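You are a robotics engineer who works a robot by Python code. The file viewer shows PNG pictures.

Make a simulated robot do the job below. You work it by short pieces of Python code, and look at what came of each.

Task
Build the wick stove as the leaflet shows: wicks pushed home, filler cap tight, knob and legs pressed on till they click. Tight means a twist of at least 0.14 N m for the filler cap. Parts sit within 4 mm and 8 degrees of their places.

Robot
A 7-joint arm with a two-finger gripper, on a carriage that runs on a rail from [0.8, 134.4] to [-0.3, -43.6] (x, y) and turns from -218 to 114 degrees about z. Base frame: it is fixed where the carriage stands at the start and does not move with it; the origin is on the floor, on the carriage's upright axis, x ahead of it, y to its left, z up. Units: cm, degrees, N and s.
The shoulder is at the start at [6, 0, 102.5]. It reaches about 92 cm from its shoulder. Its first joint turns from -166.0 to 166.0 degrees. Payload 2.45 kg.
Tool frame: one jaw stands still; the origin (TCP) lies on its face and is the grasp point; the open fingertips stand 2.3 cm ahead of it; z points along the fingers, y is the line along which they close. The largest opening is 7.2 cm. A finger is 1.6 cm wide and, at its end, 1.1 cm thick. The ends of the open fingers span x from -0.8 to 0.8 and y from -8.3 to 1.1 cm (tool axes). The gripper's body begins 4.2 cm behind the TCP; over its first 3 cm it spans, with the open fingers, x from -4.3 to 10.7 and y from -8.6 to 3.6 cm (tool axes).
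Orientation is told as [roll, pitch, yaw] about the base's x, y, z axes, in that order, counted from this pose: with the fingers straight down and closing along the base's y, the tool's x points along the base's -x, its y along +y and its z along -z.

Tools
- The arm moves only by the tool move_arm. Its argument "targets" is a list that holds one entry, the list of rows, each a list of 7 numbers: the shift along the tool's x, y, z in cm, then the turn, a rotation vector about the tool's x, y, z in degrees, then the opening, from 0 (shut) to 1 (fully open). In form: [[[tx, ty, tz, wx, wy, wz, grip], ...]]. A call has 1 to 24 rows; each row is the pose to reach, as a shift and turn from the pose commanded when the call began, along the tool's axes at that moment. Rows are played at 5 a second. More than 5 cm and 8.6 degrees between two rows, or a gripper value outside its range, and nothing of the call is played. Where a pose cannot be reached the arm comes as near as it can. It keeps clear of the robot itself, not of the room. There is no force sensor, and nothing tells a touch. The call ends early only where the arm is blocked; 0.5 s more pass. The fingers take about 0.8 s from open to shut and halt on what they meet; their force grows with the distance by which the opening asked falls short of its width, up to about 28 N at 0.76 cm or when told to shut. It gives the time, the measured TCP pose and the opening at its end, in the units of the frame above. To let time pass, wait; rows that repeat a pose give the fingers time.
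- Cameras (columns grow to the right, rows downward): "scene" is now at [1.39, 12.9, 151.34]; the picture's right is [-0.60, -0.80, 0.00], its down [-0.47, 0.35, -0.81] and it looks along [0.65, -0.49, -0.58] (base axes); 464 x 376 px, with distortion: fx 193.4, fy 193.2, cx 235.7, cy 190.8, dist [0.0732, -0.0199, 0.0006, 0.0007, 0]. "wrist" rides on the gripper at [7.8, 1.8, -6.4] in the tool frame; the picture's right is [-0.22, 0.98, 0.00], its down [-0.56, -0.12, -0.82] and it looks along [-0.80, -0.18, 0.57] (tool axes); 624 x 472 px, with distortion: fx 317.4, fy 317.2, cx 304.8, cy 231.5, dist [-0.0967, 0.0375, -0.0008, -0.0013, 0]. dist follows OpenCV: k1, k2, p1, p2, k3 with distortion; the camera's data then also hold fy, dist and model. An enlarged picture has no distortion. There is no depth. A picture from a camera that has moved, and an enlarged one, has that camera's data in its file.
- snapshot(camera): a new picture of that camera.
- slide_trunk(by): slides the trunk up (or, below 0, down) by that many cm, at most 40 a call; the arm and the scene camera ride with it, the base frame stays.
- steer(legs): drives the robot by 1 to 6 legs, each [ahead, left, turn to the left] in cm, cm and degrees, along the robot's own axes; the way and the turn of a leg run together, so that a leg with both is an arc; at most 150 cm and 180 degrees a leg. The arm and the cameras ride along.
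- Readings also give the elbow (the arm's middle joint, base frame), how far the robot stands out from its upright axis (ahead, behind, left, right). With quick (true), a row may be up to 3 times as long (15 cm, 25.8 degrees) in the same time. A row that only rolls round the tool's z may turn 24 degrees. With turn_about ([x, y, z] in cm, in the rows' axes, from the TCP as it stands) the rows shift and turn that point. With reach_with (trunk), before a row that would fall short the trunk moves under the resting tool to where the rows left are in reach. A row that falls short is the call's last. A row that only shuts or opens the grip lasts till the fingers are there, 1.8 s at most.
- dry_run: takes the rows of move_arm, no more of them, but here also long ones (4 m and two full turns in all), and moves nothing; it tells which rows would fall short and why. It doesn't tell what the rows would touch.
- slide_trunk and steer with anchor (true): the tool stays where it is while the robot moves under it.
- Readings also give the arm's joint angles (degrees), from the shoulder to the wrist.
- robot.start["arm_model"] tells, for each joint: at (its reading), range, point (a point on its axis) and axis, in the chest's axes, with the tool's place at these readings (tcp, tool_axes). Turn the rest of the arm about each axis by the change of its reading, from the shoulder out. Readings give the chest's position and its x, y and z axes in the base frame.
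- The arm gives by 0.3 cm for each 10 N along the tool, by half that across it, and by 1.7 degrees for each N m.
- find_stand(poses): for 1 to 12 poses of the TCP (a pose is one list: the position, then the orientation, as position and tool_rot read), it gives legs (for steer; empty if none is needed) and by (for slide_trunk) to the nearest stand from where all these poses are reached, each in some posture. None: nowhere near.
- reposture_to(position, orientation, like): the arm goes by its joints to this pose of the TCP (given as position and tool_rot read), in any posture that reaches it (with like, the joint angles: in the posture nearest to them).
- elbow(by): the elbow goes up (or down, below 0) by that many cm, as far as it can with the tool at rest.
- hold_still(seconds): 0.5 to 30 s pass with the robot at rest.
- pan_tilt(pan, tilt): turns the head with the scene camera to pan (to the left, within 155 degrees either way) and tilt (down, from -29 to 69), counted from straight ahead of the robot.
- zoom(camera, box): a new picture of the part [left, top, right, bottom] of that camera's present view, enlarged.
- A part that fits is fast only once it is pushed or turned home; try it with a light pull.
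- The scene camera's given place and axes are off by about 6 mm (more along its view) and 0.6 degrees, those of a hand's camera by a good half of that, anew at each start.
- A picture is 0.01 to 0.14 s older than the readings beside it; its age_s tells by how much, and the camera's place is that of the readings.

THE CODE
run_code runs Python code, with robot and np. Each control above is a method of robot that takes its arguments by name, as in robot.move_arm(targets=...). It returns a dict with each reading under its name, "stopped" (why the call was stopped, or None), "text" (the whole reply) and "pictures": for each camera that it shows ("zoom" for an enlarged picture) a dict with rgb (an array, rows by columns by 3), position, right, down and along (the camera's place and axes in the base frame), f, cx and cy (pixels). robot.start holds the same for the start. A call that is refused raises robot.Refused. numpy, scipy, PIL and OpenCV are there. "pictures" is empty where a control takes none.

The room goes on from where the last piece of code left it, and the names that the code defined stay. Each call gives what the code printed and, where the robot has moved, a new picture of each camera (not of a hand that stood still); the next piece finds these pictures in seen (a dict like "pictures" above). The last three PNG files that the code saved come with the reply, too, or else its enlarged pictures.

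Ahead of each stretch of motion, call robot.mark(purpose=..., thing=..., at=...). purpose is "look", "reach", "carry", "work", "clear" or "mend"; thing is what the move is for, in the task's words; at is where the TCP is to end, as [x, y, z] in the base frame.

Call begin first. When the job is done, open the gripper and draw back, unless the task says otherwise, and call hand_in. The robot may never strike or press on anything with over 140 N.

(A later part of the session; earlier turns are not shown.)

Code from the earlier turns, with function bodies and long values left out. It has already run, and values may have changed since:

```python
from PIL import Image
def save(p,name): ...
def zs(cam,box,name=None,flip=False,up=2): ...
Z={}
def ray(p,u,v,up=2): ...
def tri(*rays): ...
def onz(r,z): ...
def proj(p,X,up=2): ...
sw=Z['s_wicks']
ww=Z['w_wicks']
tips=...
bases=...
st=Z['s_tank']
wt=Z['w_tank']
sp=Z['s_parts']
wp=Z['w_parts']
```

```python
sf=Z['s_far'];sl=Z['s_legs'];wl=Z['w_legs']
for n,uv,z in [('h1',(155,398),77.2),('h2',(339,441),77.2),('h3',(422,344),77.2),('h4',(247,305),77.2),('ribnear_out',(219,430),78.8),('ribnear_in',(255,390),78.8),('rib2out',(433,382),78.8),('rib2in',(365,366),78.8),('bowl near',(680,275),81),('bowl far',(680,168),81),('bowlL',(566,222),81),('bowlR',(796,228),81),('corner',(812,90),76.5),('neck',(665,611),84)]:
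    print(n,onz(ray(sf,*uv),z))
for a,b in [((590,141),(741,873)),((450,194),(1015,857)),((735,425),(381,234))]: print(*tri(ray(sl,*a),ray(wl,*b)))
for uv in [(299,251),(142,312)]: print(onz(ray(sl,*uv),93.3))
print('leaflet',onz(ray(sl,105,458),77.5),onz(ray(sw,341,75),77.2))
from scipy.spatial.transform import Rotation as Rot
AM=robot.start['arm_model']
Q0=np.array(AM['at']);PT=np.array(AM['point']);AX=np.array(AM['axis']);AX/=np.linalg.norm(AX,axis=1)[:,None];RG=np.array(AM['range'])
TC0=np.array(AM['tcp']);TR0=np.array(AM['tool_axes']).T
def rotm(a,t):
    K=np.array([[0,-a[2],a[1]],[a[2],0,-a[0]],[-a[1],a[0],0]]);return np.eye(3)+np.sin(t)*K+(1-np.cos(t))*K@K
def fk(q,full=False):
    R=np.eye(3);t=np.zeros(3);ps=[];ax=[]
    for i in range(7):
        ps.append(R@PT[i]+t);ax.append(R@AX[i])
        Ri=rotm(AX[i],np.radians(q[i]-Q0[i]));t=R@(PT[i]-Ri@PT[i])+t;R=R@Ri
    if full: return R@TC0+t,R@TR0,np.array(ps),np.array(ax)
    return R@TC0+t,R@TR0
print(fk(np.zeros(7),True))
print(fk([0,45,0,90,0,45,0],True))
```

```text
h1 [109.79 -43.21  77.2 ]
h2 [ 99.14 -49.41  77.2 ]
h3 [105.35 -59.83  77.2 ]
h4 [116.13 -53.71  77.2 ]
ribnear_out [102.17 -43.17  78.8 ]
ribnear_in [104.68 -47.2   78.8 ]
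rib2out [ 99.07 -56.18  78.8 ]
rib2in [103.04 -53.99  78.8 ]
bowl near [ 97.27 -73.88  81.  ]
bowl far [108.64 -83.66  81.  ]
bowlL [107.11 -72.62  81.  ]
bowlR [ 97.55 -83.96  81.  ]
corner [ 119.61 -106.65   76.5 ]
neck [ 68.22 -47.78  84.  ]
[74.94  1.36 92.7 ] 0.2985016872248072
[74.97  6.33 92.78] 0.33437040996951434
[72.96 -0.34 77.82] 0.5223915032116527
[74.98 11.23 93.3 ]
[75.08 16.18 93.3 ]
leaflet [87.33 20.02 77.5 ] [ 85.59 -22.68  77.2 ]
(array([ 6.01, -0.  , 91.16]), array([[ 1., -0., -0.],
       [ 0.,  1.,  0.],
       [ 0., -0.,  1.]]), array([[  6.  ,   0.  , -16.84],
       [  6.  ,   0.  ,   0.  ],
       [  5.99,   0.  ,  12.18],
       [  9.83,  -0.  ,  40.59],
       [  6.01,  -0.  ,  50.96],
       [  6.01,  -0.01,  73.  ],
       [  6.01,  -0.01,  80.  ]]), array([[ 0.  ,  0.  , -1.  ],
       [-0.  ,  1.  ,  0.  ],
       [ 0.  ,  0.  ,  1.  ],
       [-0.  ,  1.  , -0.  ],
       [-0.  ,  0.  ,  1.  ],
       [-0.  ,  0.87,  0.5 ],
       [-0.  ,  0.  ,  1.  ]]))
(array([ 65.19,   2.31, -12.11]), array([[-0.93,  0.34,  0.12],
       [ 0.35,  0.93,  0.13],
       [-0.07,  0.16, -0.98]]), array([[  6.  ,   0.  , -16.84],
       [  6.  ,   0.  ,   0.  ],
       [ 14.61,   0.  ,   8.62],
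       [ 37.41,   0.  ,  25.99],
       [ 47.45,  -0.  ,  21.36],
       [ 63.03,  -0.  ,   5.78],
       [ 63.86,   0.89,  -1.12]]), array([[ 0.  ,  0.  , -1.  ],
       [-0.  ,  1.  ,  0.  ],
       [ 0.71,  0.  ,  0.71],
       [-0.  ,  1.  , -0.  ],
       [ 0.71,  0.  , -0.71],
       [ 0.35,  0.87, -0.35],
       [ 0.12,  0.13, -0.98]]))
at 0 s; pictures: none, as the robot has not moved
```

```python
Z['f_fix']=zs('wrist',[220,130,420,330],'a.png')
Z['f_mov']=zs('wrist',[0,170,200,350],'b.png')
r=robot.snapshot(camera='wrist'); print({k:v for k,v in r['pictures']['wrist'].items() if k!='rgb'}); print(r.keys()); print(r['text'])
Rw=np.diag([-1.,1,-1])
def R_of(rpy): return Rot.from_euler('xyz',rpy,degrees=True).as_matrix()@Rw
def rpy_of(R): return Rot.from_matrix(R@Rw.T).as_euler('xyz',degrees=True)
P=np.array(robot.start['position']);R=R_of(robot.start['tool_rot'])
for n in ['f_fix','f_mov']:
    y0=0 if n=='f_fix' else -7.19; y1=1.1 if n=='f_fix' else -8.29
    for c in [(0.8,y0,2.3),(0.8,y1,2.3),(-0.8,y0,2.3),(0,y0,0),(0.8,y0,0),(-0.8,y0,0),(0.8,y0,-2)]:
        print(n,c,proj(Z[n],P+R@np.array(c)))
w=r['pictures']['wrist']
print(R.T@(w['position']-P),R.T@w['right'],R.T@w['down'],R.T@w['along'])
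```

```text
{'position': array([  7.38, -38.23, 114.03]), 'right': array([ 0.22,  0.98, -0.  ]), 'down': array([ 0.56, -0.12,  0.82]), 'along': array([ 0.8 , -0.18, -0.57]), 'f': 317.4, 'cx': 304.8, 'cy': 231.5, 'fy': 317.2, 'dist': array([-0.1 ,  0.04, -0.  , -0.  ,  0.  ]), 'model': 'radial', 'age_s': 0.022}
dict_keys(['stopped', 'text', 'taken', 'pictures'])
taken
f_fix (0.8, 0, 2.3) [513.93  81.95]
f_fix (0.8, 1.1, 2.3) [660.96  56.05]
f_fix (-0.8, 0, 2.3) [559.95 232.15]
f_fix (0, 0, 0) [535.41 391.57]
f_fix (0.8, 0, 0) [507.55 316.76]
f_fix (-0.8, 0, 0) [559.96 457.5 ]
f_fix (0.8, 0, -2) [500.36 581.25]
f_mov (0.8, -7.19, 2.3) [741.63  55.35]
f_mov (0.8, -8.29, 2.3) [620.57  76.68]
f_mov (-0.8, -7.19, 2.3) [872.04 185.26]
f_mov (0, -7.19, 0) [708.41 358.3 ]
f_mov (0.8, -7.19, 0) [625.55 295.65]
f_mov (-0.8, -7.19, 0) [782.5  414.31]
f_mov (0.8, -7.19, -2) [498.82 558.01]
[ 7.74  1.86 -6.31] [-0.22  0.98  0.  ] [-0.56 -0.12 -0.82] [-0.8  -0.18  0.57]
at 0 s; pictures: a.png, b.png
```

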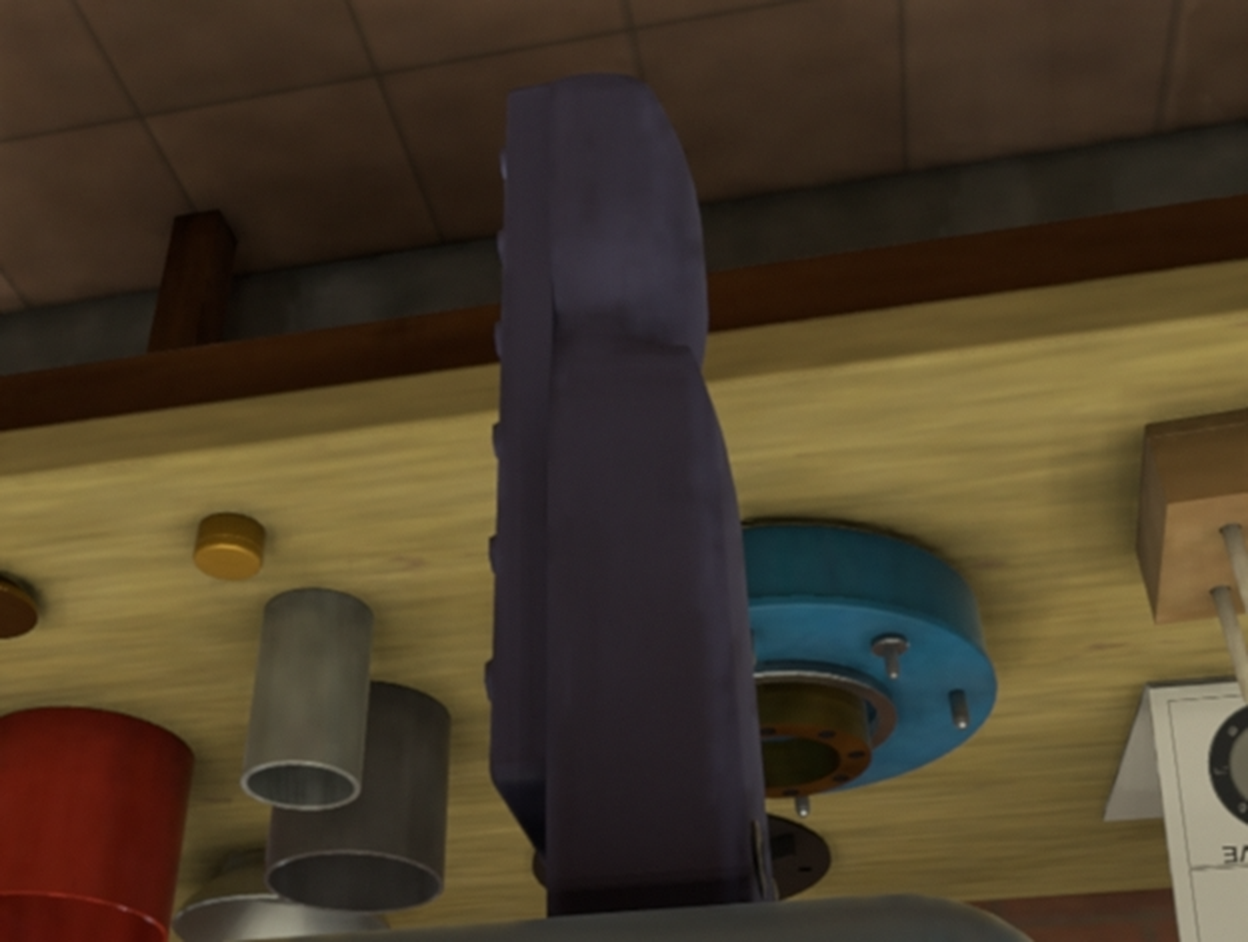

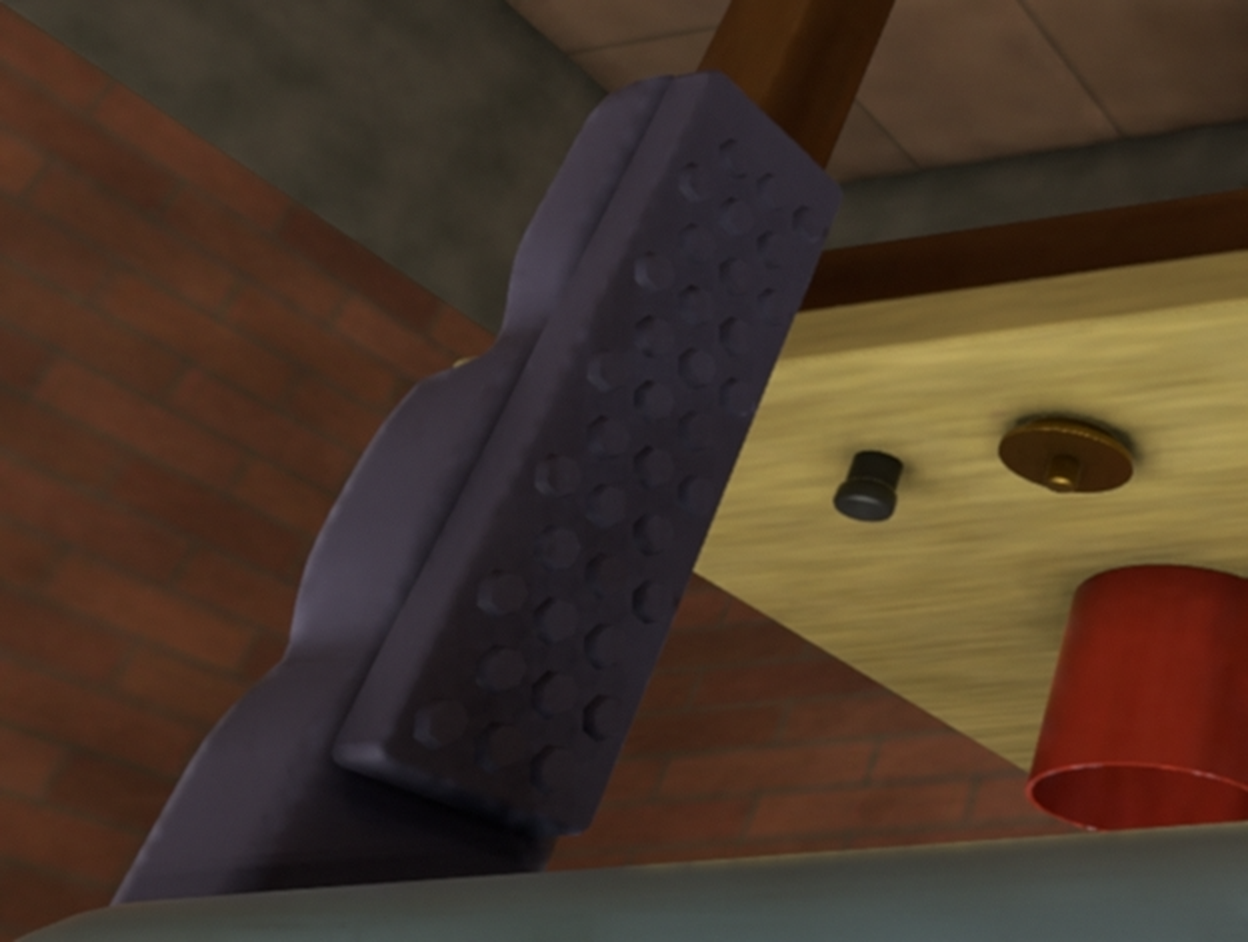

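```python
robot.mark(purpose='reach',thing='wicks',at=[15.1,-83,107.7])
r=robot.steer(legs=[[0,-43,0]])
print(r['text'])
```

```text
time_s: 3.0
position: [14.42, -83.6, 107.57]
tool_rot: [0.0, 0.1, -0.6]
gripper_width: 7.19
joint angles: [103.8, 14.0, 31.7, 112.8, -26.6, 65.1, -85.6]
elbow: [4.35, -56.31, 141.11]
trunk travel left (down, up): [-50.8, 8.2]
robot x, y, heading: [-0.37, -43.03, -0.7]
stands out: [21.8, 22.8, 198.8, 48.6]
chest position: [-0.33, -43.28, 102.54]
chest axes: [[0.9999, -0.0107, 0.0001], [0.0107, 0.9999, -0.0001], [-0.0001, 0.0001, 1.0]]
head pan, tilt: [-36.9, 35.6]
at 3 s; pictures: scene, wrist
```

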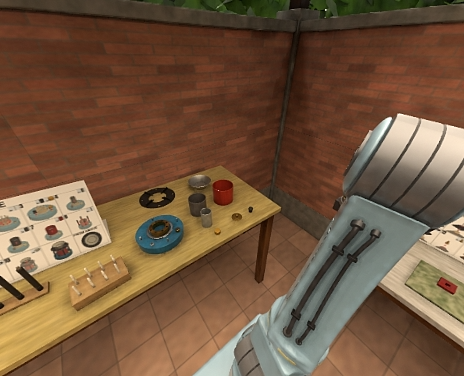

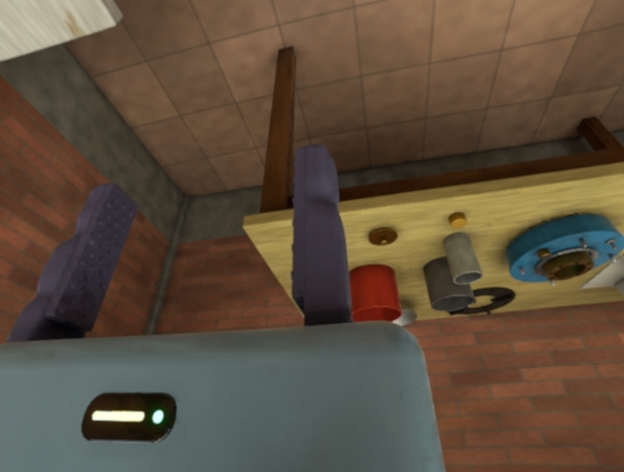

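```python
ST={0:robot.start,1:r}
Z['s1_tank']=zs('scene',[122,200,199,262],'a.png')
Z['s1_far']=zs('scene',[135,160,212,222],'b.png')
Z['s1_wicks']=zs('scene',[60,248,137,310],'c.png')
```

```text
at 3 s; pictures: a.png, b.png, c.png
```

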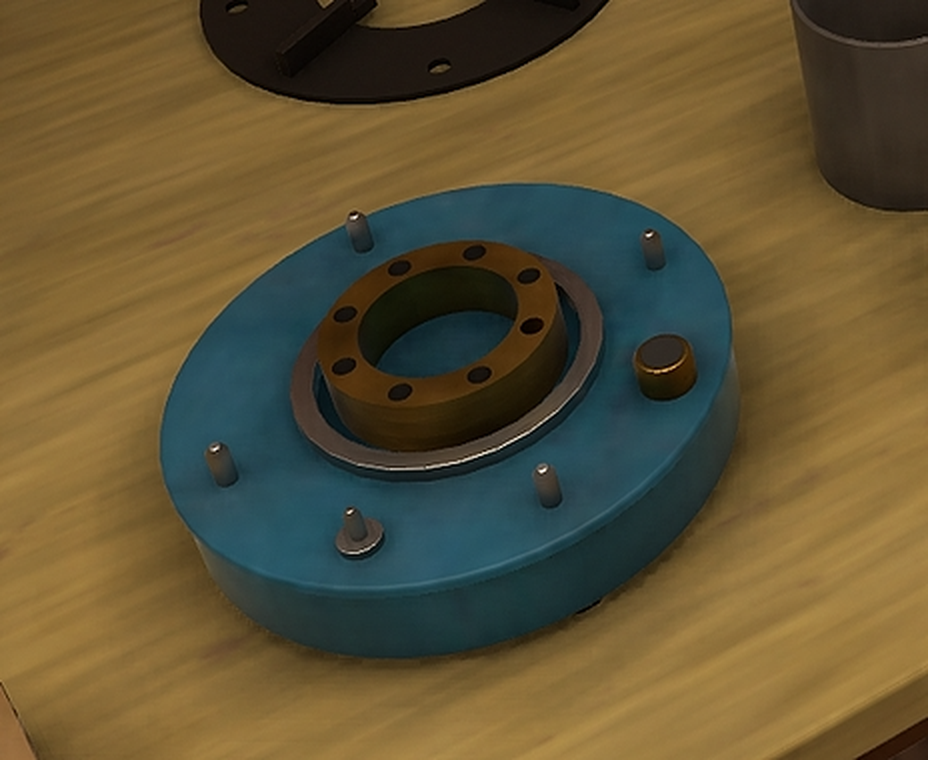

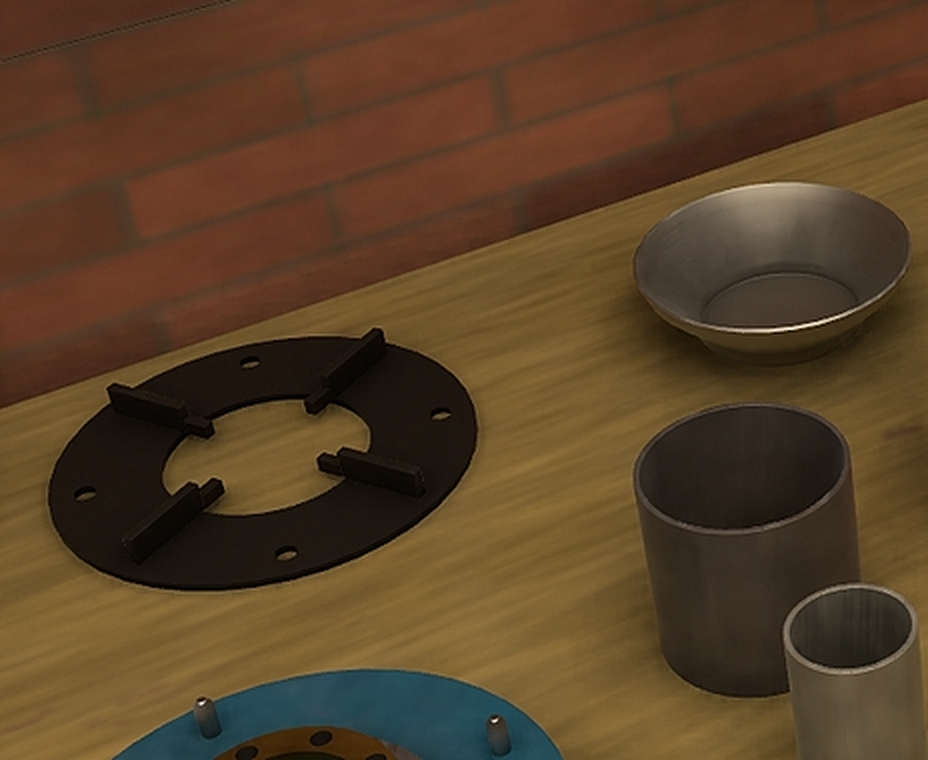

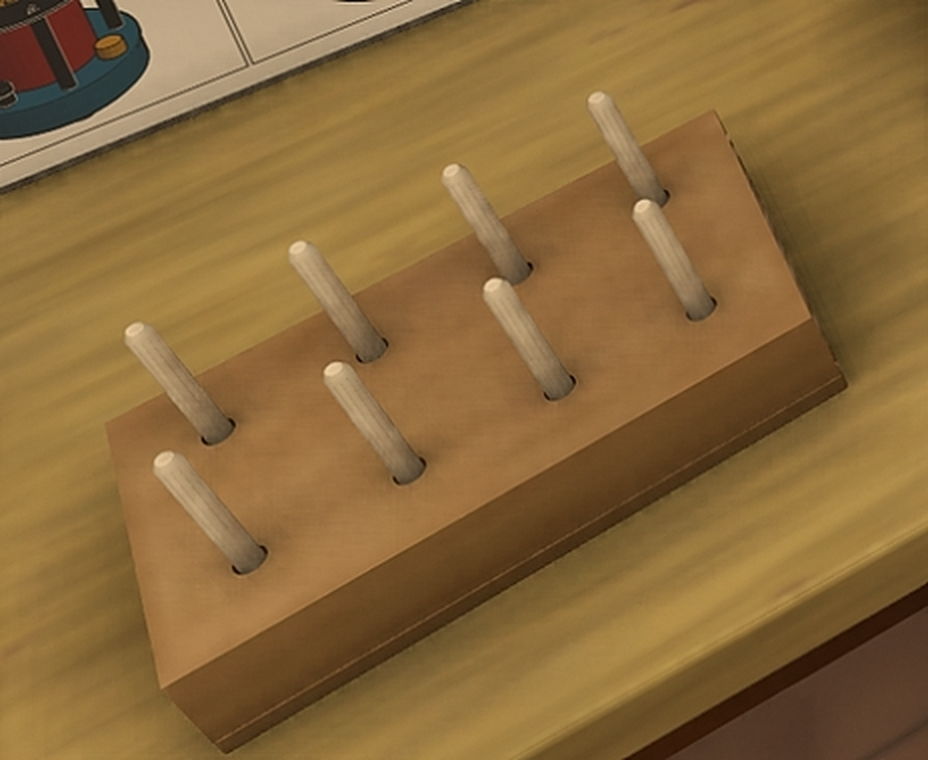

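```python
Z['s1_parts']=zs('scene',[183,174,260,236],'a.png')
Z['w1_tank']=zs('wrist',[500,200,624,294],'b.png')
Z['w1_far']=zs('wrist',[350,205,520,333],'c.png')
```

```text
at 3 s; pictures: a.png, b.png, c.png
```

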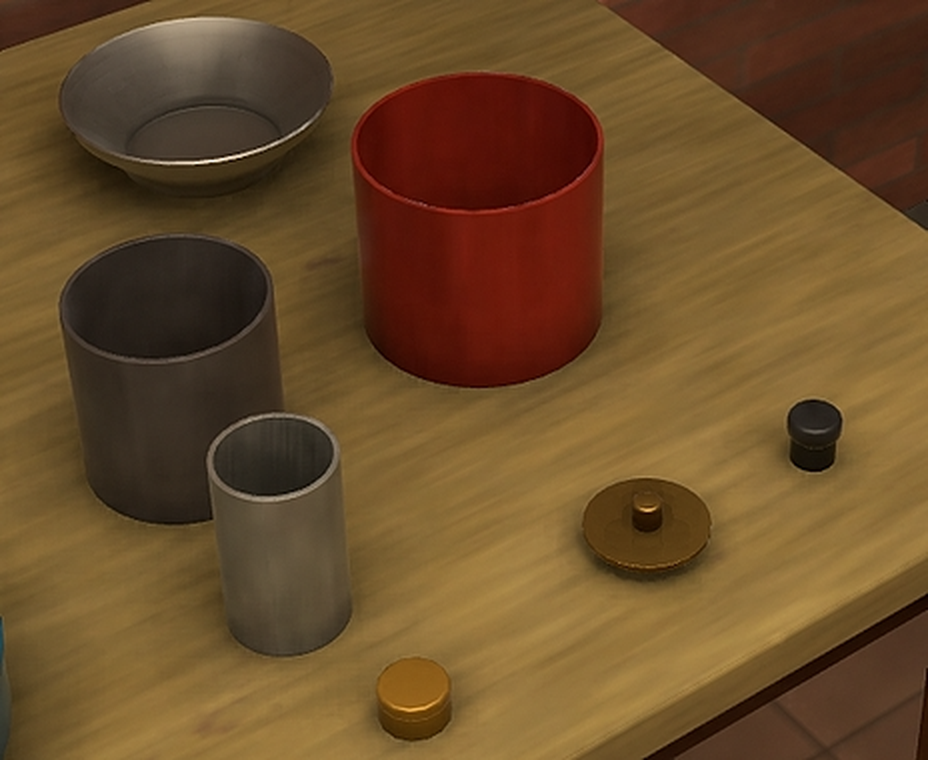

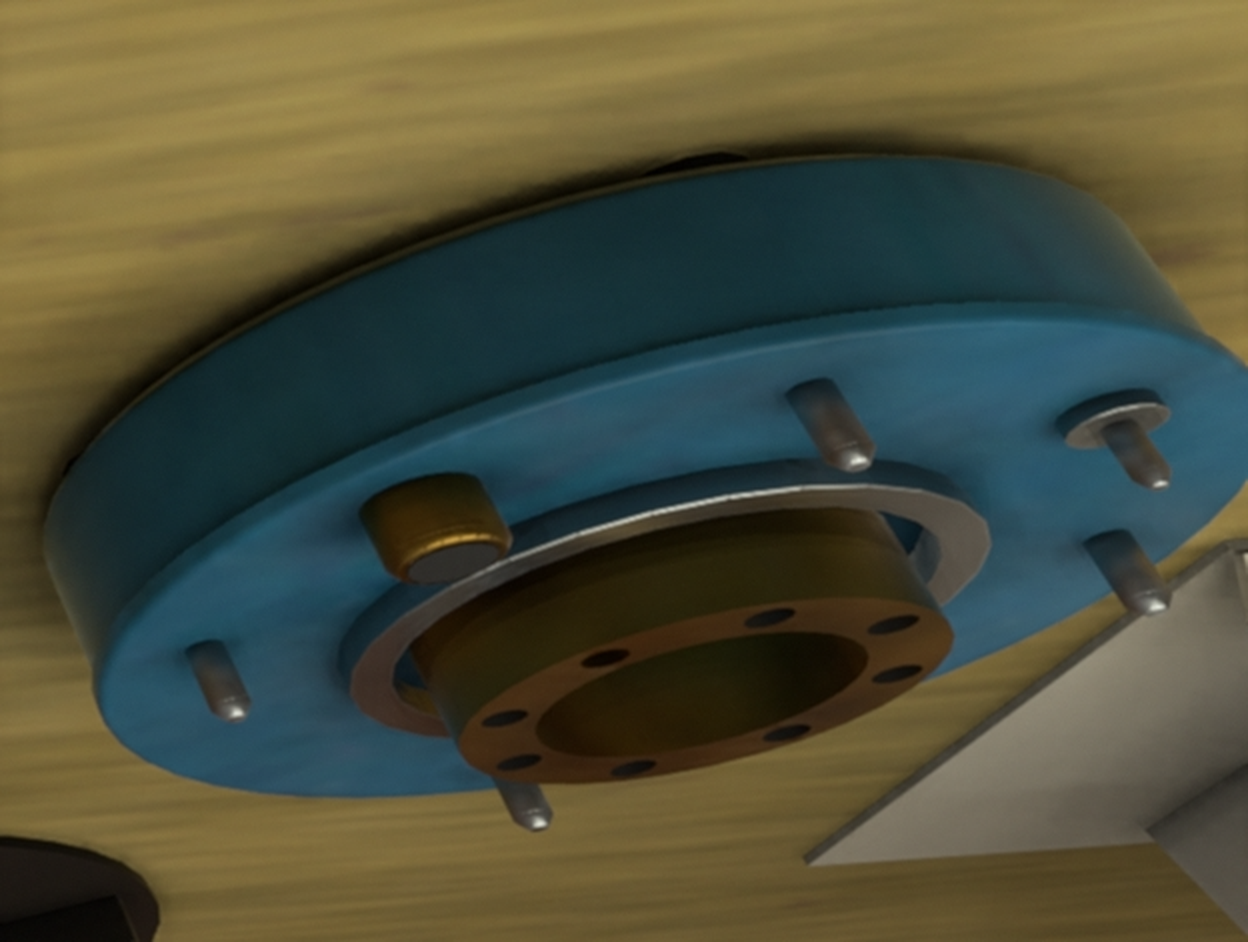

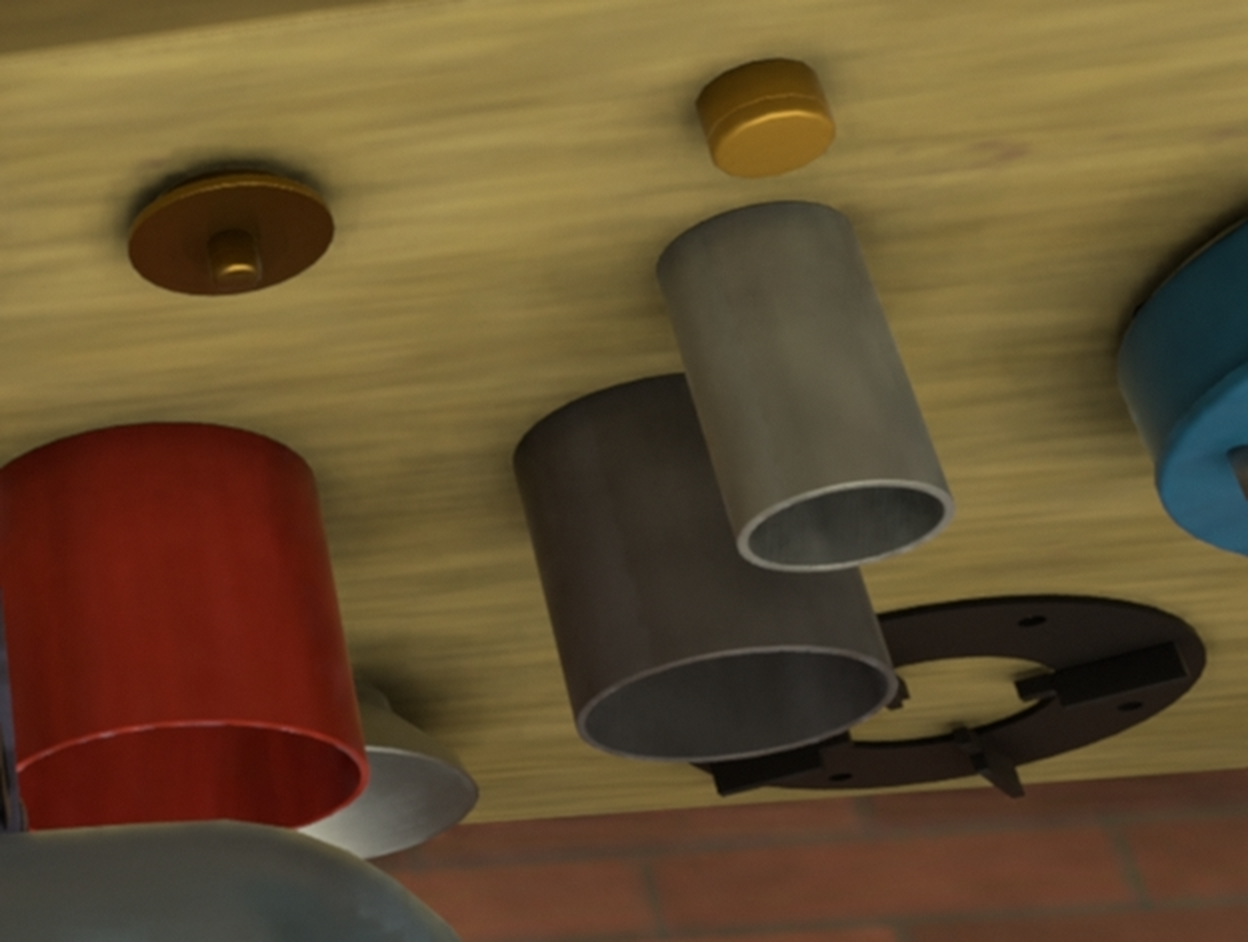

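```python
from scipy.optimize import least_squares
OBS=[]  # (picture key, point name, u, v, sigma_px) in 2x picture coords
def add(k,d,s=1.5):
    for n,uv in d.items(): OBS.append((k,n,uv[0],uv[1],s))
add('s_tank',dict(H3=(365,269),H2=(312,252),H1=(296,219),H0=(323,189),H7=(378,180),H6=(427,196),H5=(446,228),H4=(421,259),P0=(262,157),P1=(231,306),P2=(491,321),P3=(501,172),SP=(357,347),NK=(546,250)))
add('s1_tank',dict(P0=(355,215),P1=(215,447),P2=(543,468),P3=(650,233),SP=(351,511),NK=(662,351),H0=(399,268),H1=(345,314),H2=(344,366),H3=(400,391),H4=(479,375),H5=(531,326),H6=(528,276),H7=(474,253)))
add('w1_tank',dict(P2=(856,464),P1=(1155,608),P3=(235,715),P0=(538,825),SP=(1158,483),NK=(453,563),H4=(770,618),H3=(893,625),H2=(897,675),H1=(787,733),H0=(633,768),H7=(519,763),H6=(504,718),H5=(604,658)),2)
add('w_tank',dict(SP=(696,529),P1=(871,657),P0=(466,880),H3=(526,676),H2=(602,726),H1=(560,788),H0=(433,824),H4=(375,667)),2)
for i in range(8):
    add('s_wicks',{f'T{i}':tips[i][0],f'B{i}':bases[i][0]}); add('w_wicks',{f'T{i}':tips[i][1],f'B{i}':bases[i][1]},2)
add('s1_wicks',dict(T0=(643,206),T1=(494,285),T2=(334,369),T3=(164,459),T4=(596,99),T5=(452,171),T6=(299,248),T7=(134,329),B0=(701,308),B1=(559,387),B2=(408,471),B3=(249,560),B5=(517,270),B6=(372,350),B7=(218,432),K0=(811,317),K1=(847,383),K2=(227,753),K3=(716,111)))
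add('s_wicks',dict(K0=(659,284),K1=(661,350),K2=(313,558),K3=(522,161)),2); add('w_wicks',dict(K0=(76,446),K1=(22,256),K2=(1143,79),K3=(48,733)),3)
add('s_parts',dict(cap=(477,595),spr=(627,468),knob=(746,407),tube=(361,405),slv=(225,292),cas=(444,181),bowl=(140,159)),2)
add('w_parts',dict(cap=(859,208),spr=(465,311),knob=(184,344),tube=(971,548),slv=(1052,696)),3)
add('s1_parts',dict(cap=(413,684),spr=(647,501),knob=(815,417),tube=(274,456),slv=(167,298),cas=(478,141),bowl=(197,90)),2)
add('w1_far',dict(cap=(773,143),spr=(237,279),tube=(846,525),slv=(738,703),Q2=(1032,621),Q1=(1130,706),Q4=(840,777)),3)
add('s_far',dict(Q1=(155,398),Q2=(339,441),Q3=(422,344),Q4=(247,305)))
add('s1_far',dict(Q1=(85,493),Q2=(286,553),Q3=(441,413),Q4=(250,361)))
add('s_legs',dict(L0=(590,141),L1=(450,194)),2);add('w_legs',dict(L0=(742,876),L1=(1016,859)),3)
def station(k): return tuple(np.round(Z[k]['position'],2))
def camR(p): 
    M=np.array([p['right'],p['down'],p['along']]).T
    U,_,V=np.linalg.svd(M); return U@V
CAL={'s':np.zeros(6),'w':np.zeros(6)}
def corr(p,c,e=None):
    R=camR(p);o=np.array(p['position'],float)+R@c[:3];R=R@Rot.from_rotvec(np.radians(c[3:])).as_matrix()
    if e is not None: o=o+e[:3];R=Rot.from_rotvec(np.radians(e[3:])).as_matrix()@R
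    q=dict(p);q.update(position=o,right=R[:,0],down=R[:,1],along=R[:,2]);return q
PTS={}
def ba(extra=None,verbose=True,sig_st=(0.05,0.06)):
    names=sorted({o[1] for o in OBS}); names=[n for n in names if len({station(o[0]) for o in OBS if o[1]==n})>1]
    ob=[o for o in OBS if o[1] in names]
    sts=sorted({station(o[0]) for o in ob}); keys=sorted({o[0] for o in ob})
    X0=[PTS[n] if n in PTS else tri(*[ray(Z[o[0]],o[2],o[3]) for o in ob if o[1]==n])[0] for n in names]
    idx={k:np.array([names.index(o[1]) for o in ob if o[0]==k]) for k in keys}
    uv={k:np.array([o[2:5] for o in ob if o[0]==k],float) for k in keys}
    ns=len(sts)
    def f(x,ret=False):
        c={'s':x[:6],'w':x[6:12]};E=x[12:12+6*ns].reshape(-1,6);X=x[12+6*ns:].reshape(-1,3);res=[];per={}
        for k in keys:
            q=corr(Z[k],c[k[0]],E[sts.index(station(k))]);d=proj(q,X[idx[k]])-uv[k][:,:2];per[k]=d;res.append((d/uv[k][:,2:]).ravel())
        if ret: return c,E,dict(zip(names,X)),per
        res+= [x[:3]/0.5,x[3:6]/0.5,x[6:9]/0.25,x[9:12]/0.3,(E[:,:3]/sig_st[0]).ravel(),(E[:,3:]/sig_st[1]).ravel()]
        if extra: res.append(extra(dict(zip(names,X)),c))
        return np.concatenate(res)
    s=least_squares(f,np.concatenate([CAL['s'],CAL['w'],np.zeros(6*ns),np.ravel(X0)]),loss='soft_l1',f_scale=2)
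    c,E,X,per=f(s.x,True);CAL.update(c);PTS.update(X)
    cov=np.linalg.inv(s.jac.T@s.jac);sd=np.sqrt(np.diag(cov))
    if verbose:
        print('cal',c,'sd',sd[:12],'cost',s.cost)
        for k in keys: print(k,'rms',np.sqrt((per[k]**2).mean()).round(2),'st',E[sts.index(station(k))])
    return X,dict(zip(names,sd[12+6*ns:].reshape(-1,3)))
def level(X,c):
    r=[]
    for g in (['H%d'%i for i in range(8)],['P%d'%i for i in range(4)],['T%d'%i for i in range(8)],['B%d'%i for i in range(8)],['Q1','Q2','Q3','Q4']):
        z=np.array([X[n][2] for n in g]); r+=list((z-z.mean())/0.02)
    r.append((X['Q1'][2]-0.3-X['K1'][2])/0.15)
    return np.array(r)
X,SD=ba(level)
for n in X: print(n,X[n],SD[n])
```

```text
cal {'s': array([ 0.4 , -0.11, -0.48, -0.28,  0.44, -0.56]), 'w': array([ 0.05, -0.01,  0.14,  0.06, -0.12,  0.04])} sd [0.28 0.27 0.26 0.13 0.14 0.12 0.23 0.23 0.24 0.12 0.13 0.1 ] cost 17.754282889552183
s1_far rms 0.27 st [-0.    0.    0.    0.01  0.01  0.01]
s1_parts rms 0.28 st [-0.    0.    0.    0.01  0.01  0.01]
s1_tank rms 0.35 st [-0.    0.    0.    0.01  0.01  0.01]
s1_wicks rms 0.59 st [-0.    0.    0.    0.01  0.01  0.01]
s_far rms 0.35 st [-0.   -0.    0.   -0.01 -0.   -0.01]
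s_legs rms 0.19 st [-0.   -0.    0.   -0.01 -0.   -0.01]
s_parts rms 0.72 st [-0.   -0.    0.   -0.01 -0.   -0.01]
s_tank rms 0.45 st [-0.   -0.    0.   -0.01 -0.   -0.01]
s_wicks rms 0.71 st [-0.   -0.    0.   -0.01 -0.   -0.01]
w1_far rms 0.92 st [ 0.   -0.    0.    0.01 -0.01 -0.02]
w1_tank rms 0.58 st [ 0.   -0.    0.    0.01 -0.01 -0.02]
w_legs rms 0.24 st [ 0.    0.   -0.01 -0.01  0.01  0.01]
w_parts rms 1.14 st [ 0.    0.   -0.01 -0.01  0.01  0.01]
w_tank rms 0.68 st [ 0.    0.   -0.01 -0.01  0.01  0.01]
w_wicks rms 0.76 st [ 0.    0.   -0.01 -0.01  0.01  0.01]
B0 [ 61.22 -22.54  81.95] [0.29 0.28 0.28]
B1 [ 60.98 -18.54  81.95] [0.29 0.28 0.28]
B2 [ 60.75 -14.54  81.95] [0.29 0.28 0.28]
B3 [ 60.51 -10.55  81.94] [0.3  0.28 0.28]
B4 [ 66.21 -22.25  81.95] [0.3  0.28 0.28]
B5 [ 66.01 -18.26  81.94] [0.3  0.28 0.28]
B6 [ 65.74 -14.26  81.95] [0.3  0.28 0.28]
B7 [ 65.49 -10.26  81.94] [0.31 0.29 0.28]
H0 [ 75.66 -41.6   85.46] [0.31 0.29 0.28]
H1 [ 74.45 -39.12  85.46] [0.31 0.29 0.28]
H2 [ 71.86 -38.22  85.46] [0.31 0.29 0.28]
H3 [ 69.39 -39.42  85.46] [0.3  0.29 0.28]
H4 [ 68.47 -42.01  85.46] [0.3  0.28 0.28]
H5 [ 69.71 -44.49  85.45] [0.3  0.29 0.28]
H6 [ 72.3  -45.39  85.45] [0.31 0.29 0.28]
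H7 [ 74.74 -44.2   85.46] [0.31 0.29 0.28]
K0 [ 58.91 -25.16  81.91] [0.3  0.28 0.29]
K1 [ 58.98 -25.16  78.03] [0.3  0.28 0.3 ]
K2 [57.92 -8.29 78.02] [0.31 0.28 0.29]
K3 [ 68.67 -24.6   81.96] [0.32 0.29 0.3 ]
L0 [73.69  0.65 92.74] [0.33 0.3  0.3 ]
L1 [73.79  5.6  92.75] [0.33 0.3  0.3 ]
NK [ 66.51 -48.09  84.49] [0.3  0.28 0.28]
P0 [ 80.5  -41.32  84.7 ] [0.33 0.3  0.28]
P1 [ 71.53 -33.34  84.7 ] [0.31 0.29 0.28]
P2 [ 63.6  -42.33  84.7 ] [0.29 0.28 0.28]
P3 [ 72.54 -50.31  84.69] [0.31 0.29 0.28]
Q1 [106.08 -42.69  78.37] [0.41 0.33 0.32]
Q2 [ 95.82 -48.9   78.37] [0.37 0.32 0.32]
Q3 [101.99 -59.18  78.37] [0.4  0.34 0.32]
Q4 [112.3  -52.98  78.37] [0.44 0.34 0.32]
SP [ 65.75 -36.26  84.72] [0.3  0.28 0.28]
T0 [ 61.18 -22.56  87.32] [0.29 0.28 0.28]
T1 [ 60.96 -18.57  87.31] [0.29 0.28 0.28]
T2 [ 60.72 -14.58  87.32] [0.29 0.28 0.28]
T3 [ 60.49 -10.58  87.32] [0.29 0.28 0.28]
T4 [ 66.15 -22.25  87.32] [0.3  0.28 0.28]
T5 [ 65.93 -18.28  87.31] [0.3  0.28 0.28]
T6 [ 65.69 -14.29  87.31] [0.3  0.28 0.28]
T7 [ 65.49 -10.28  87.31] [0.3  0.28 0.28]
bowl [ 99.22 -77.35  82.4 ] [0.6  0.46 0.45]
cap [ 58.39 -64.47  79.59] [0.31 0.28 0.28]
cas [ 78.74 -81.94  88.36] [0.5  0.44 0.41]
knob [ 60.59 -88.2   80.24] [0.4  0.4  0.35]
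slv [ 77.9  -64.59  87.4 ] [0.34 0.3  0.29]
spr [ 60.77 -78.46  80.18] [0.33 0.29 0.29]
tube [ 66.47 -63.31  86.91] [0.31 0.29 0.28]
at 3 s; pictures: none, as the robot has not moved
```

```python
np.set_printoptions(precision=3,suppress=True,linewidth=170)
for k in (0,1):
    s=ST[k];P=np.array(s['position']);R=R_of(s['tool_rot']);w=Z['w_tank' if k==0 else 'w1_tank']
    print(R.T@(w['position']-P),(R.T@camR(w)).T.ravel())
    p,Rf=fk(s['joint angles']);Cx=np.array(s['chest axes']).T;print('fk',np.array(s['chest position'])+Cx@p,P)
def RT(yaw=0,tilt=0,az=None):
    """fingers down, yawed; then leaned by tilt so that the fingers point toward azimuth az"""
    if az is None: az=yaw
    a=np.radians(az);ax=np.array([np.sin(a),-np.cos(a),0])
    return rotm(ax,np.radians(tilt))@rotm([0,0,1],np.radians(yaw))@Rw
CMD={'P':np.array(ST[1]['position'],float),'R':R_of(ST[1]['tool_rot']),'g':1.0}
LAST={'r':ST[1]}
LOG=[]
def rows_of(poses):
    out=[]
    for P,R,g in poses:
        out.append([float(v) for v in np.r_[CMD['R'].T@(P-CMD['P']),np.degrees(Rot.from_matrix(CMD['R'].T@R).as_rotvec()),np.clip(g,0,1)]])
    return out
def plan(wps,v=4.6,w=8.0,blend=2.0,ease=True,n=None,start=None):
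    """wps: list of (P,R or None,grip or None); rounded polyline, eased at both ends"""
    s0=start or (CMD['P'],CMD['R'],CMD['g'])
    Ps=[np.array(s0[0],float)];Rs=[s0[1]];gs=[s0[2]]
    for x in wps:
        x=list(x)+[None]*(3-len(x))
        Ps.append(np.array(x[0],float));Rs.append(Rs[-1] if x[1] is None else x[1]);gs.append(gs[-1] if x[2] is None else x[2])
    D=[];Q=[];G=[];T=[0]
    for i in range(len(Ps)-1):
        rv=Rot.from_matrix(Rs[i].T@Rs[i+1]).as_rotvec()
        T.append(T[-1]+max(np.linalg.norm(Ps[i+1]-Ps[i])/v,np.degrees(np.linalg.norm(rv))/w,1e-3))
    T=np.array(T);from scipy.spatial.transform import Slerp
    sl=Slerp(T,Rot.from_matrix(np.array(Rs)));Pa=np.array(Ps)
    def at(t):
        h=min(blend/v,t,T[-1]-t);tt=np.clip(t+np.linspace(-h,h,9),0,T[-1])
        return np.array([np.interp(tt,T,Pa[:,j]).mean() for j in range(3)]),sl(tt).mean().as_matrix(),float(np.interp(t,T,gs))
    N=n or int(np.ceil(T[-1]+(2 if ease else 0)));N=max(N,1)
    sp=np.ones(N)
    if ease and N>=3:
        m=min(2,(N-1)//2)
        for j in range(m): sp[j]=sp[N-1-j]=(j+1)/(m+1)
    ts=np.cumsum(sp)/sp.sum()*T[-1];ts[-1]=T[-1]
    return [at(t) for t in ts]
def dry(poses):
    r=robot.dry_run(targets=[rows_of(poses)]);print(r['text']);return r
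def play(poses,show=True,**kw):
    for i in range(0,len(poses),24):
        ch=poses[i:i+24];r=robot.move_arm(targets=[rows_of(ch)],**kw)
        CMD.update(P=np.array(ch[-1][0],float),R=ch[-1][1],g=ch[-1][2]);LAST['r']=r
        P=np.array(r['position']);R=R_of(r['tool_rot'])
        e=P-CMD['P'];er=np.degrees(Rot.from_matrix(R@CMD['R'].T).as_rotvec())
        LOG.append((CMD['P'].copy(),CMD['R'].copy(),P,R,r['joint angles']))
        if show: print('t',r['time_s'],'pos',P,'err',e,'rot err',er.round(2),'w',r['gripper_width'],'q',r['joint angles'],'trunk',r['chest position'][2])
        if r['stopped'] or 'short' in r['text']:
            print('STOP',r['text']);return r
    return r
def resync(r=None):
    r=r or LAST['r'];LAST['r']=r;CMD.update(P=np.array(r['position'],float),R=R_of(r['tool_rot']))
pl=plan([((42,-66,106),RT(0),0.7),((59,-36,100),RT(0),0.35),((61.2,-22.0,95),RT(0),0.25)],blend=10)
print(len(pl));dry(pl)
for pose in [[75.7,-41.3,98,0,0,0],[96,-55,80]+list(rpy_of(RT(0,60))),[93,-55,80]+list(rpy_of(RT(180,60,0))),[92.3,-74.8,82.4]+list(rpy_of(RT(-110,80,-20)))]:
    try: print(robot.find_stand(poses=[[float(v) for v in pose]])['text'])
    except Exception as e: print(e)
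```

```text
[ 7.74   1.861 -6.307] [-0.218  0.976  0.004 -0.56  -0.122 -0.819 -0.799 -0.181  0.574]
fk [ 15.151 -40.06  107.754] [ 15.12 -40.08 107.72]
[ 7.842  1.928 -6.386] [-0.217  0.976  0.001 -0.558 -0.124 -0.82  -0.801 -0.179  0.572]
fk [ 14.44  -83.478 107.759] [ 14.42 -83.6  107.57]
20
every row is in reach
legs: None
by: None
legs: None
by: None
legs: None
by: None
legs: None
by: None
at 3 s; pictures: scene, wrist
```

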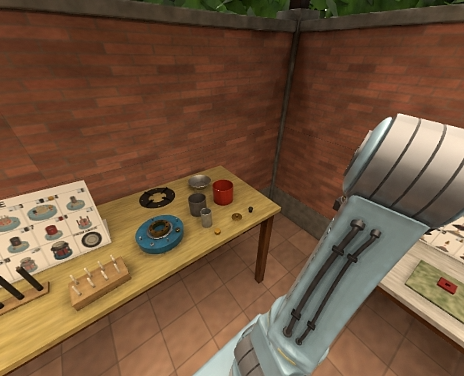

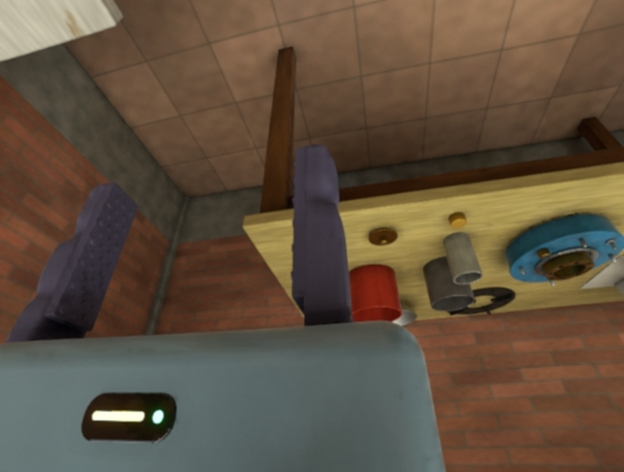

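```python
def dr(wps):
    poses=[(np.array(w[0],float),w[1],1.0) for w in wps];return dry(poses)
base=[((42,-66,106),RT(0)),((61,-30,98),RT(0))]
for x in (70,72,74,75.7,77,78):
    print(x);dr(base+[((x,-41.3,98),RT(0)),((x,-41.3,88),RT(0))])
for x in (60,65,70,72,74):
    print(x,robot.find_stand(poses=[[x,-41.3,92,0,0,0]])['text'])
```

```text
70
every row is in reach
72
every row is in reach
74
every row is in reach
75.7
every row is in reach
77
every row is in reach
78
every row is in reach
60 legs: []
by: 0.0
65 legs: []
by: 0.0
70 legs: []
by: 0.0
72 legs: []
by: 0.0
74 legs: []
by: 0.0
at 3 s; pictures: scene, wrist
```

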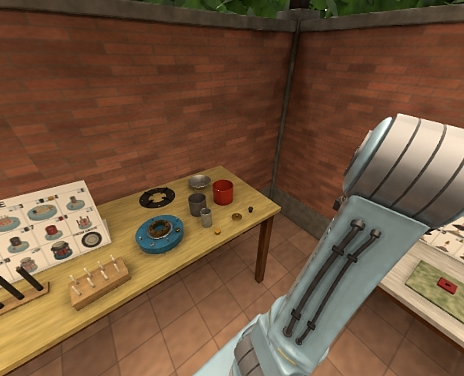

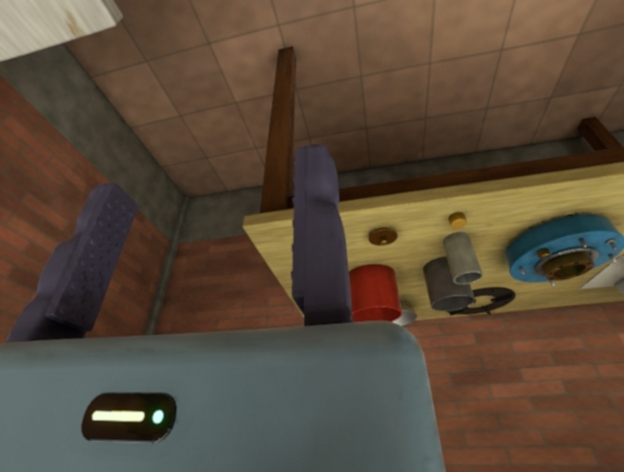

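```python
robot.mark(purpose='reach',thing='wick',at=[61.2,-22.1,93])
pl=plan([((42,-66,106),RT(0),0.7),((59,-34,98),RT(0),0.35),((61.2,-22.1,93),RT(0),0.25)],blend=10)
r=play(pl);ST[2]=r
Z['w2_a']=zs('wrist',[250,30,420,160],'a.png')
```

```text
t 7.6 pos [ 61.13 -22.24  93.2 ] err [-0.07 -0.14  0.2 ] rot err [-0.1  0.2  0. ] w 1.77 q [-2.2, 50.0, 33.9, 82.4, -49.0, 67.1, 24.5] trunk 102.56
at 8 s; pictures: scene, wrist, a.png
```

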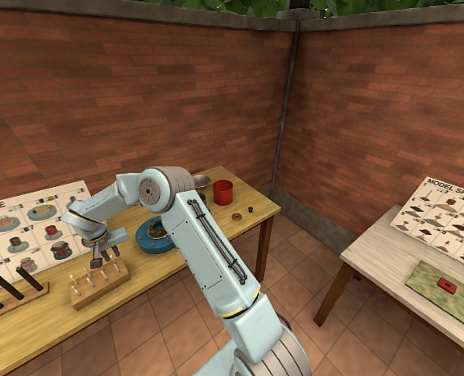

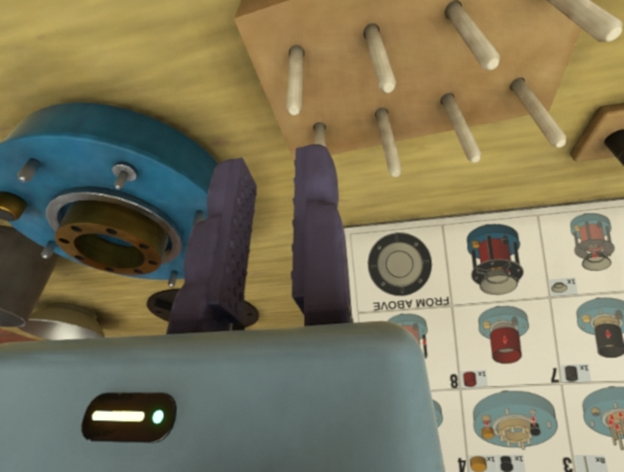

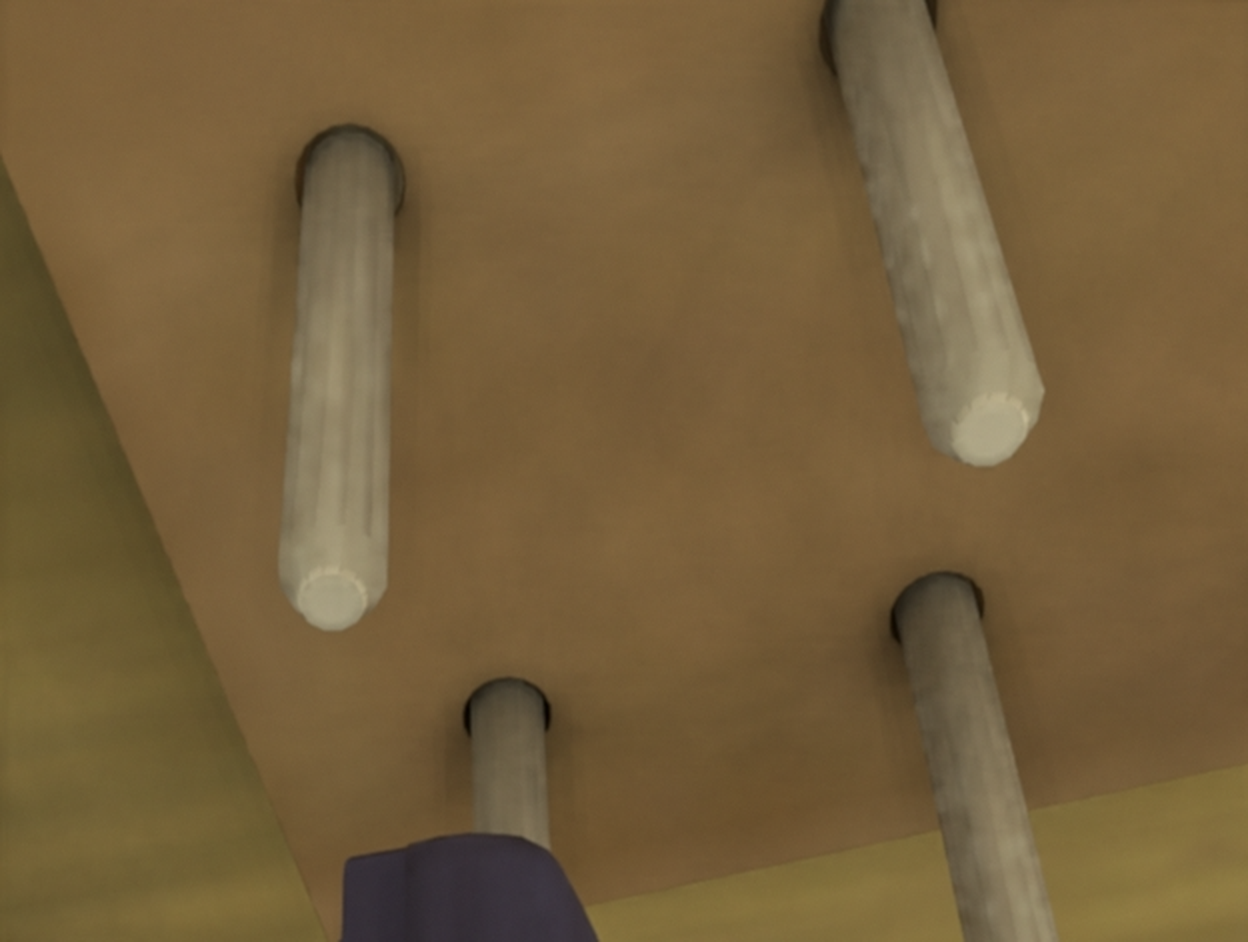

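```python
from PIL import ImageDraw
def cp(p): 
    return corr(p,CAL['w' if p['rgb'].shape[1]>500 else 's'])
def overlay(p,name,pts=None,curves=(),up=2,gain=1.0):
    q=cp(p);I=Image.fromarray(np.clip(p['rgb']*gain,0,255).astype(np.uint8));I=I.resize((I.width*up,I.height*up),Image.LANCZOS);d=ImageDraw.Draw(I);out={}
    for n,X in (PTS if pts is None else pts).items():
        if (np.array(X)-q['position'])@q['along']<=0: continue
        u,v=proj(q,X,up)
        if 0<=u<I.width and 0<=v<I.height:
            d.line([u-5,v,u+5,v],fill=(255,0,0));d.line([u,v-5,u,v+5],fill=(255,0,0));d.text((u+7,v+4),n,fill=(0,255,0));out[n]=(round(float(u),1),round(float(v),1))
    for c in curves:
        for u,v in proj(q,c,up): d.ellipse([u-1,v-1,u+1,v+1],fill=(0,255,255))
    I.save(name);return out
def circ(C,r,n=48,R=None):
    t=np.linspace(0,2*np.pi,n,endpoint=False);L=np.stack([r*np.cos(t),r*np.sin(t),0*t],1)
    return np.array(C)+(L if R is None else L@R.T)
Z['w2_tank']=zs('wrist',[0,150,200,300]);print(overlay(Z['w2_tank'],'a.png'))
Z['w2_b']=zs('wrist',[365,15,585,185]);print(overlay(Z['w2_b'],'b.png'))
print(overlay(Z['w2_a'],'d.png'))
Z['w2_f']=zs('wrist',[190,130,360,260],'c.png')
```

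```text
{'H0': (879.4, 738.1), 'H1': (969.6, 685.8), 'H2': (915.8, 590.5), 'H3': (717.5, 502.8), 'H4': (497.4, 487.3), 'H5': (419.5, 560.2), 'H6': (515.6, 659.9), 'H7': (700.3, 727.9), 'NK': (19.1, 399.9), 'P0': (1074.2, 820.8), 'P1': (1228.1, 490.9), 'P2': (150.4, 188.1), 'P3': (288.5, 659.4), 'Q2': (1195.0, 872.0), 'SP': (750.8, 238.3)}
{'B1': (62.7, 116.1), 'B5': (104.5, 562.6), 'B6': (459.6, 475.3), 'B7': (851.5, 380.3), 'T1': (145.3, 419.2), 'T2': (717.6, 272.1), 'T5': (175.5, 873.3), 'T6': (605.3, 789.8), 'T7': (1088.4, 698.9)}
{'B0': (358.4, 176.1), 'B1': (885.2, 17.0), 'B4': (512.2, 708.5), 'B5': (940.7, 609.4), 'T0': (339.1, 586.3), 'T1': (994.8, 419.2)}
at 8 s; pictures: b.png, d.png, c.png
```

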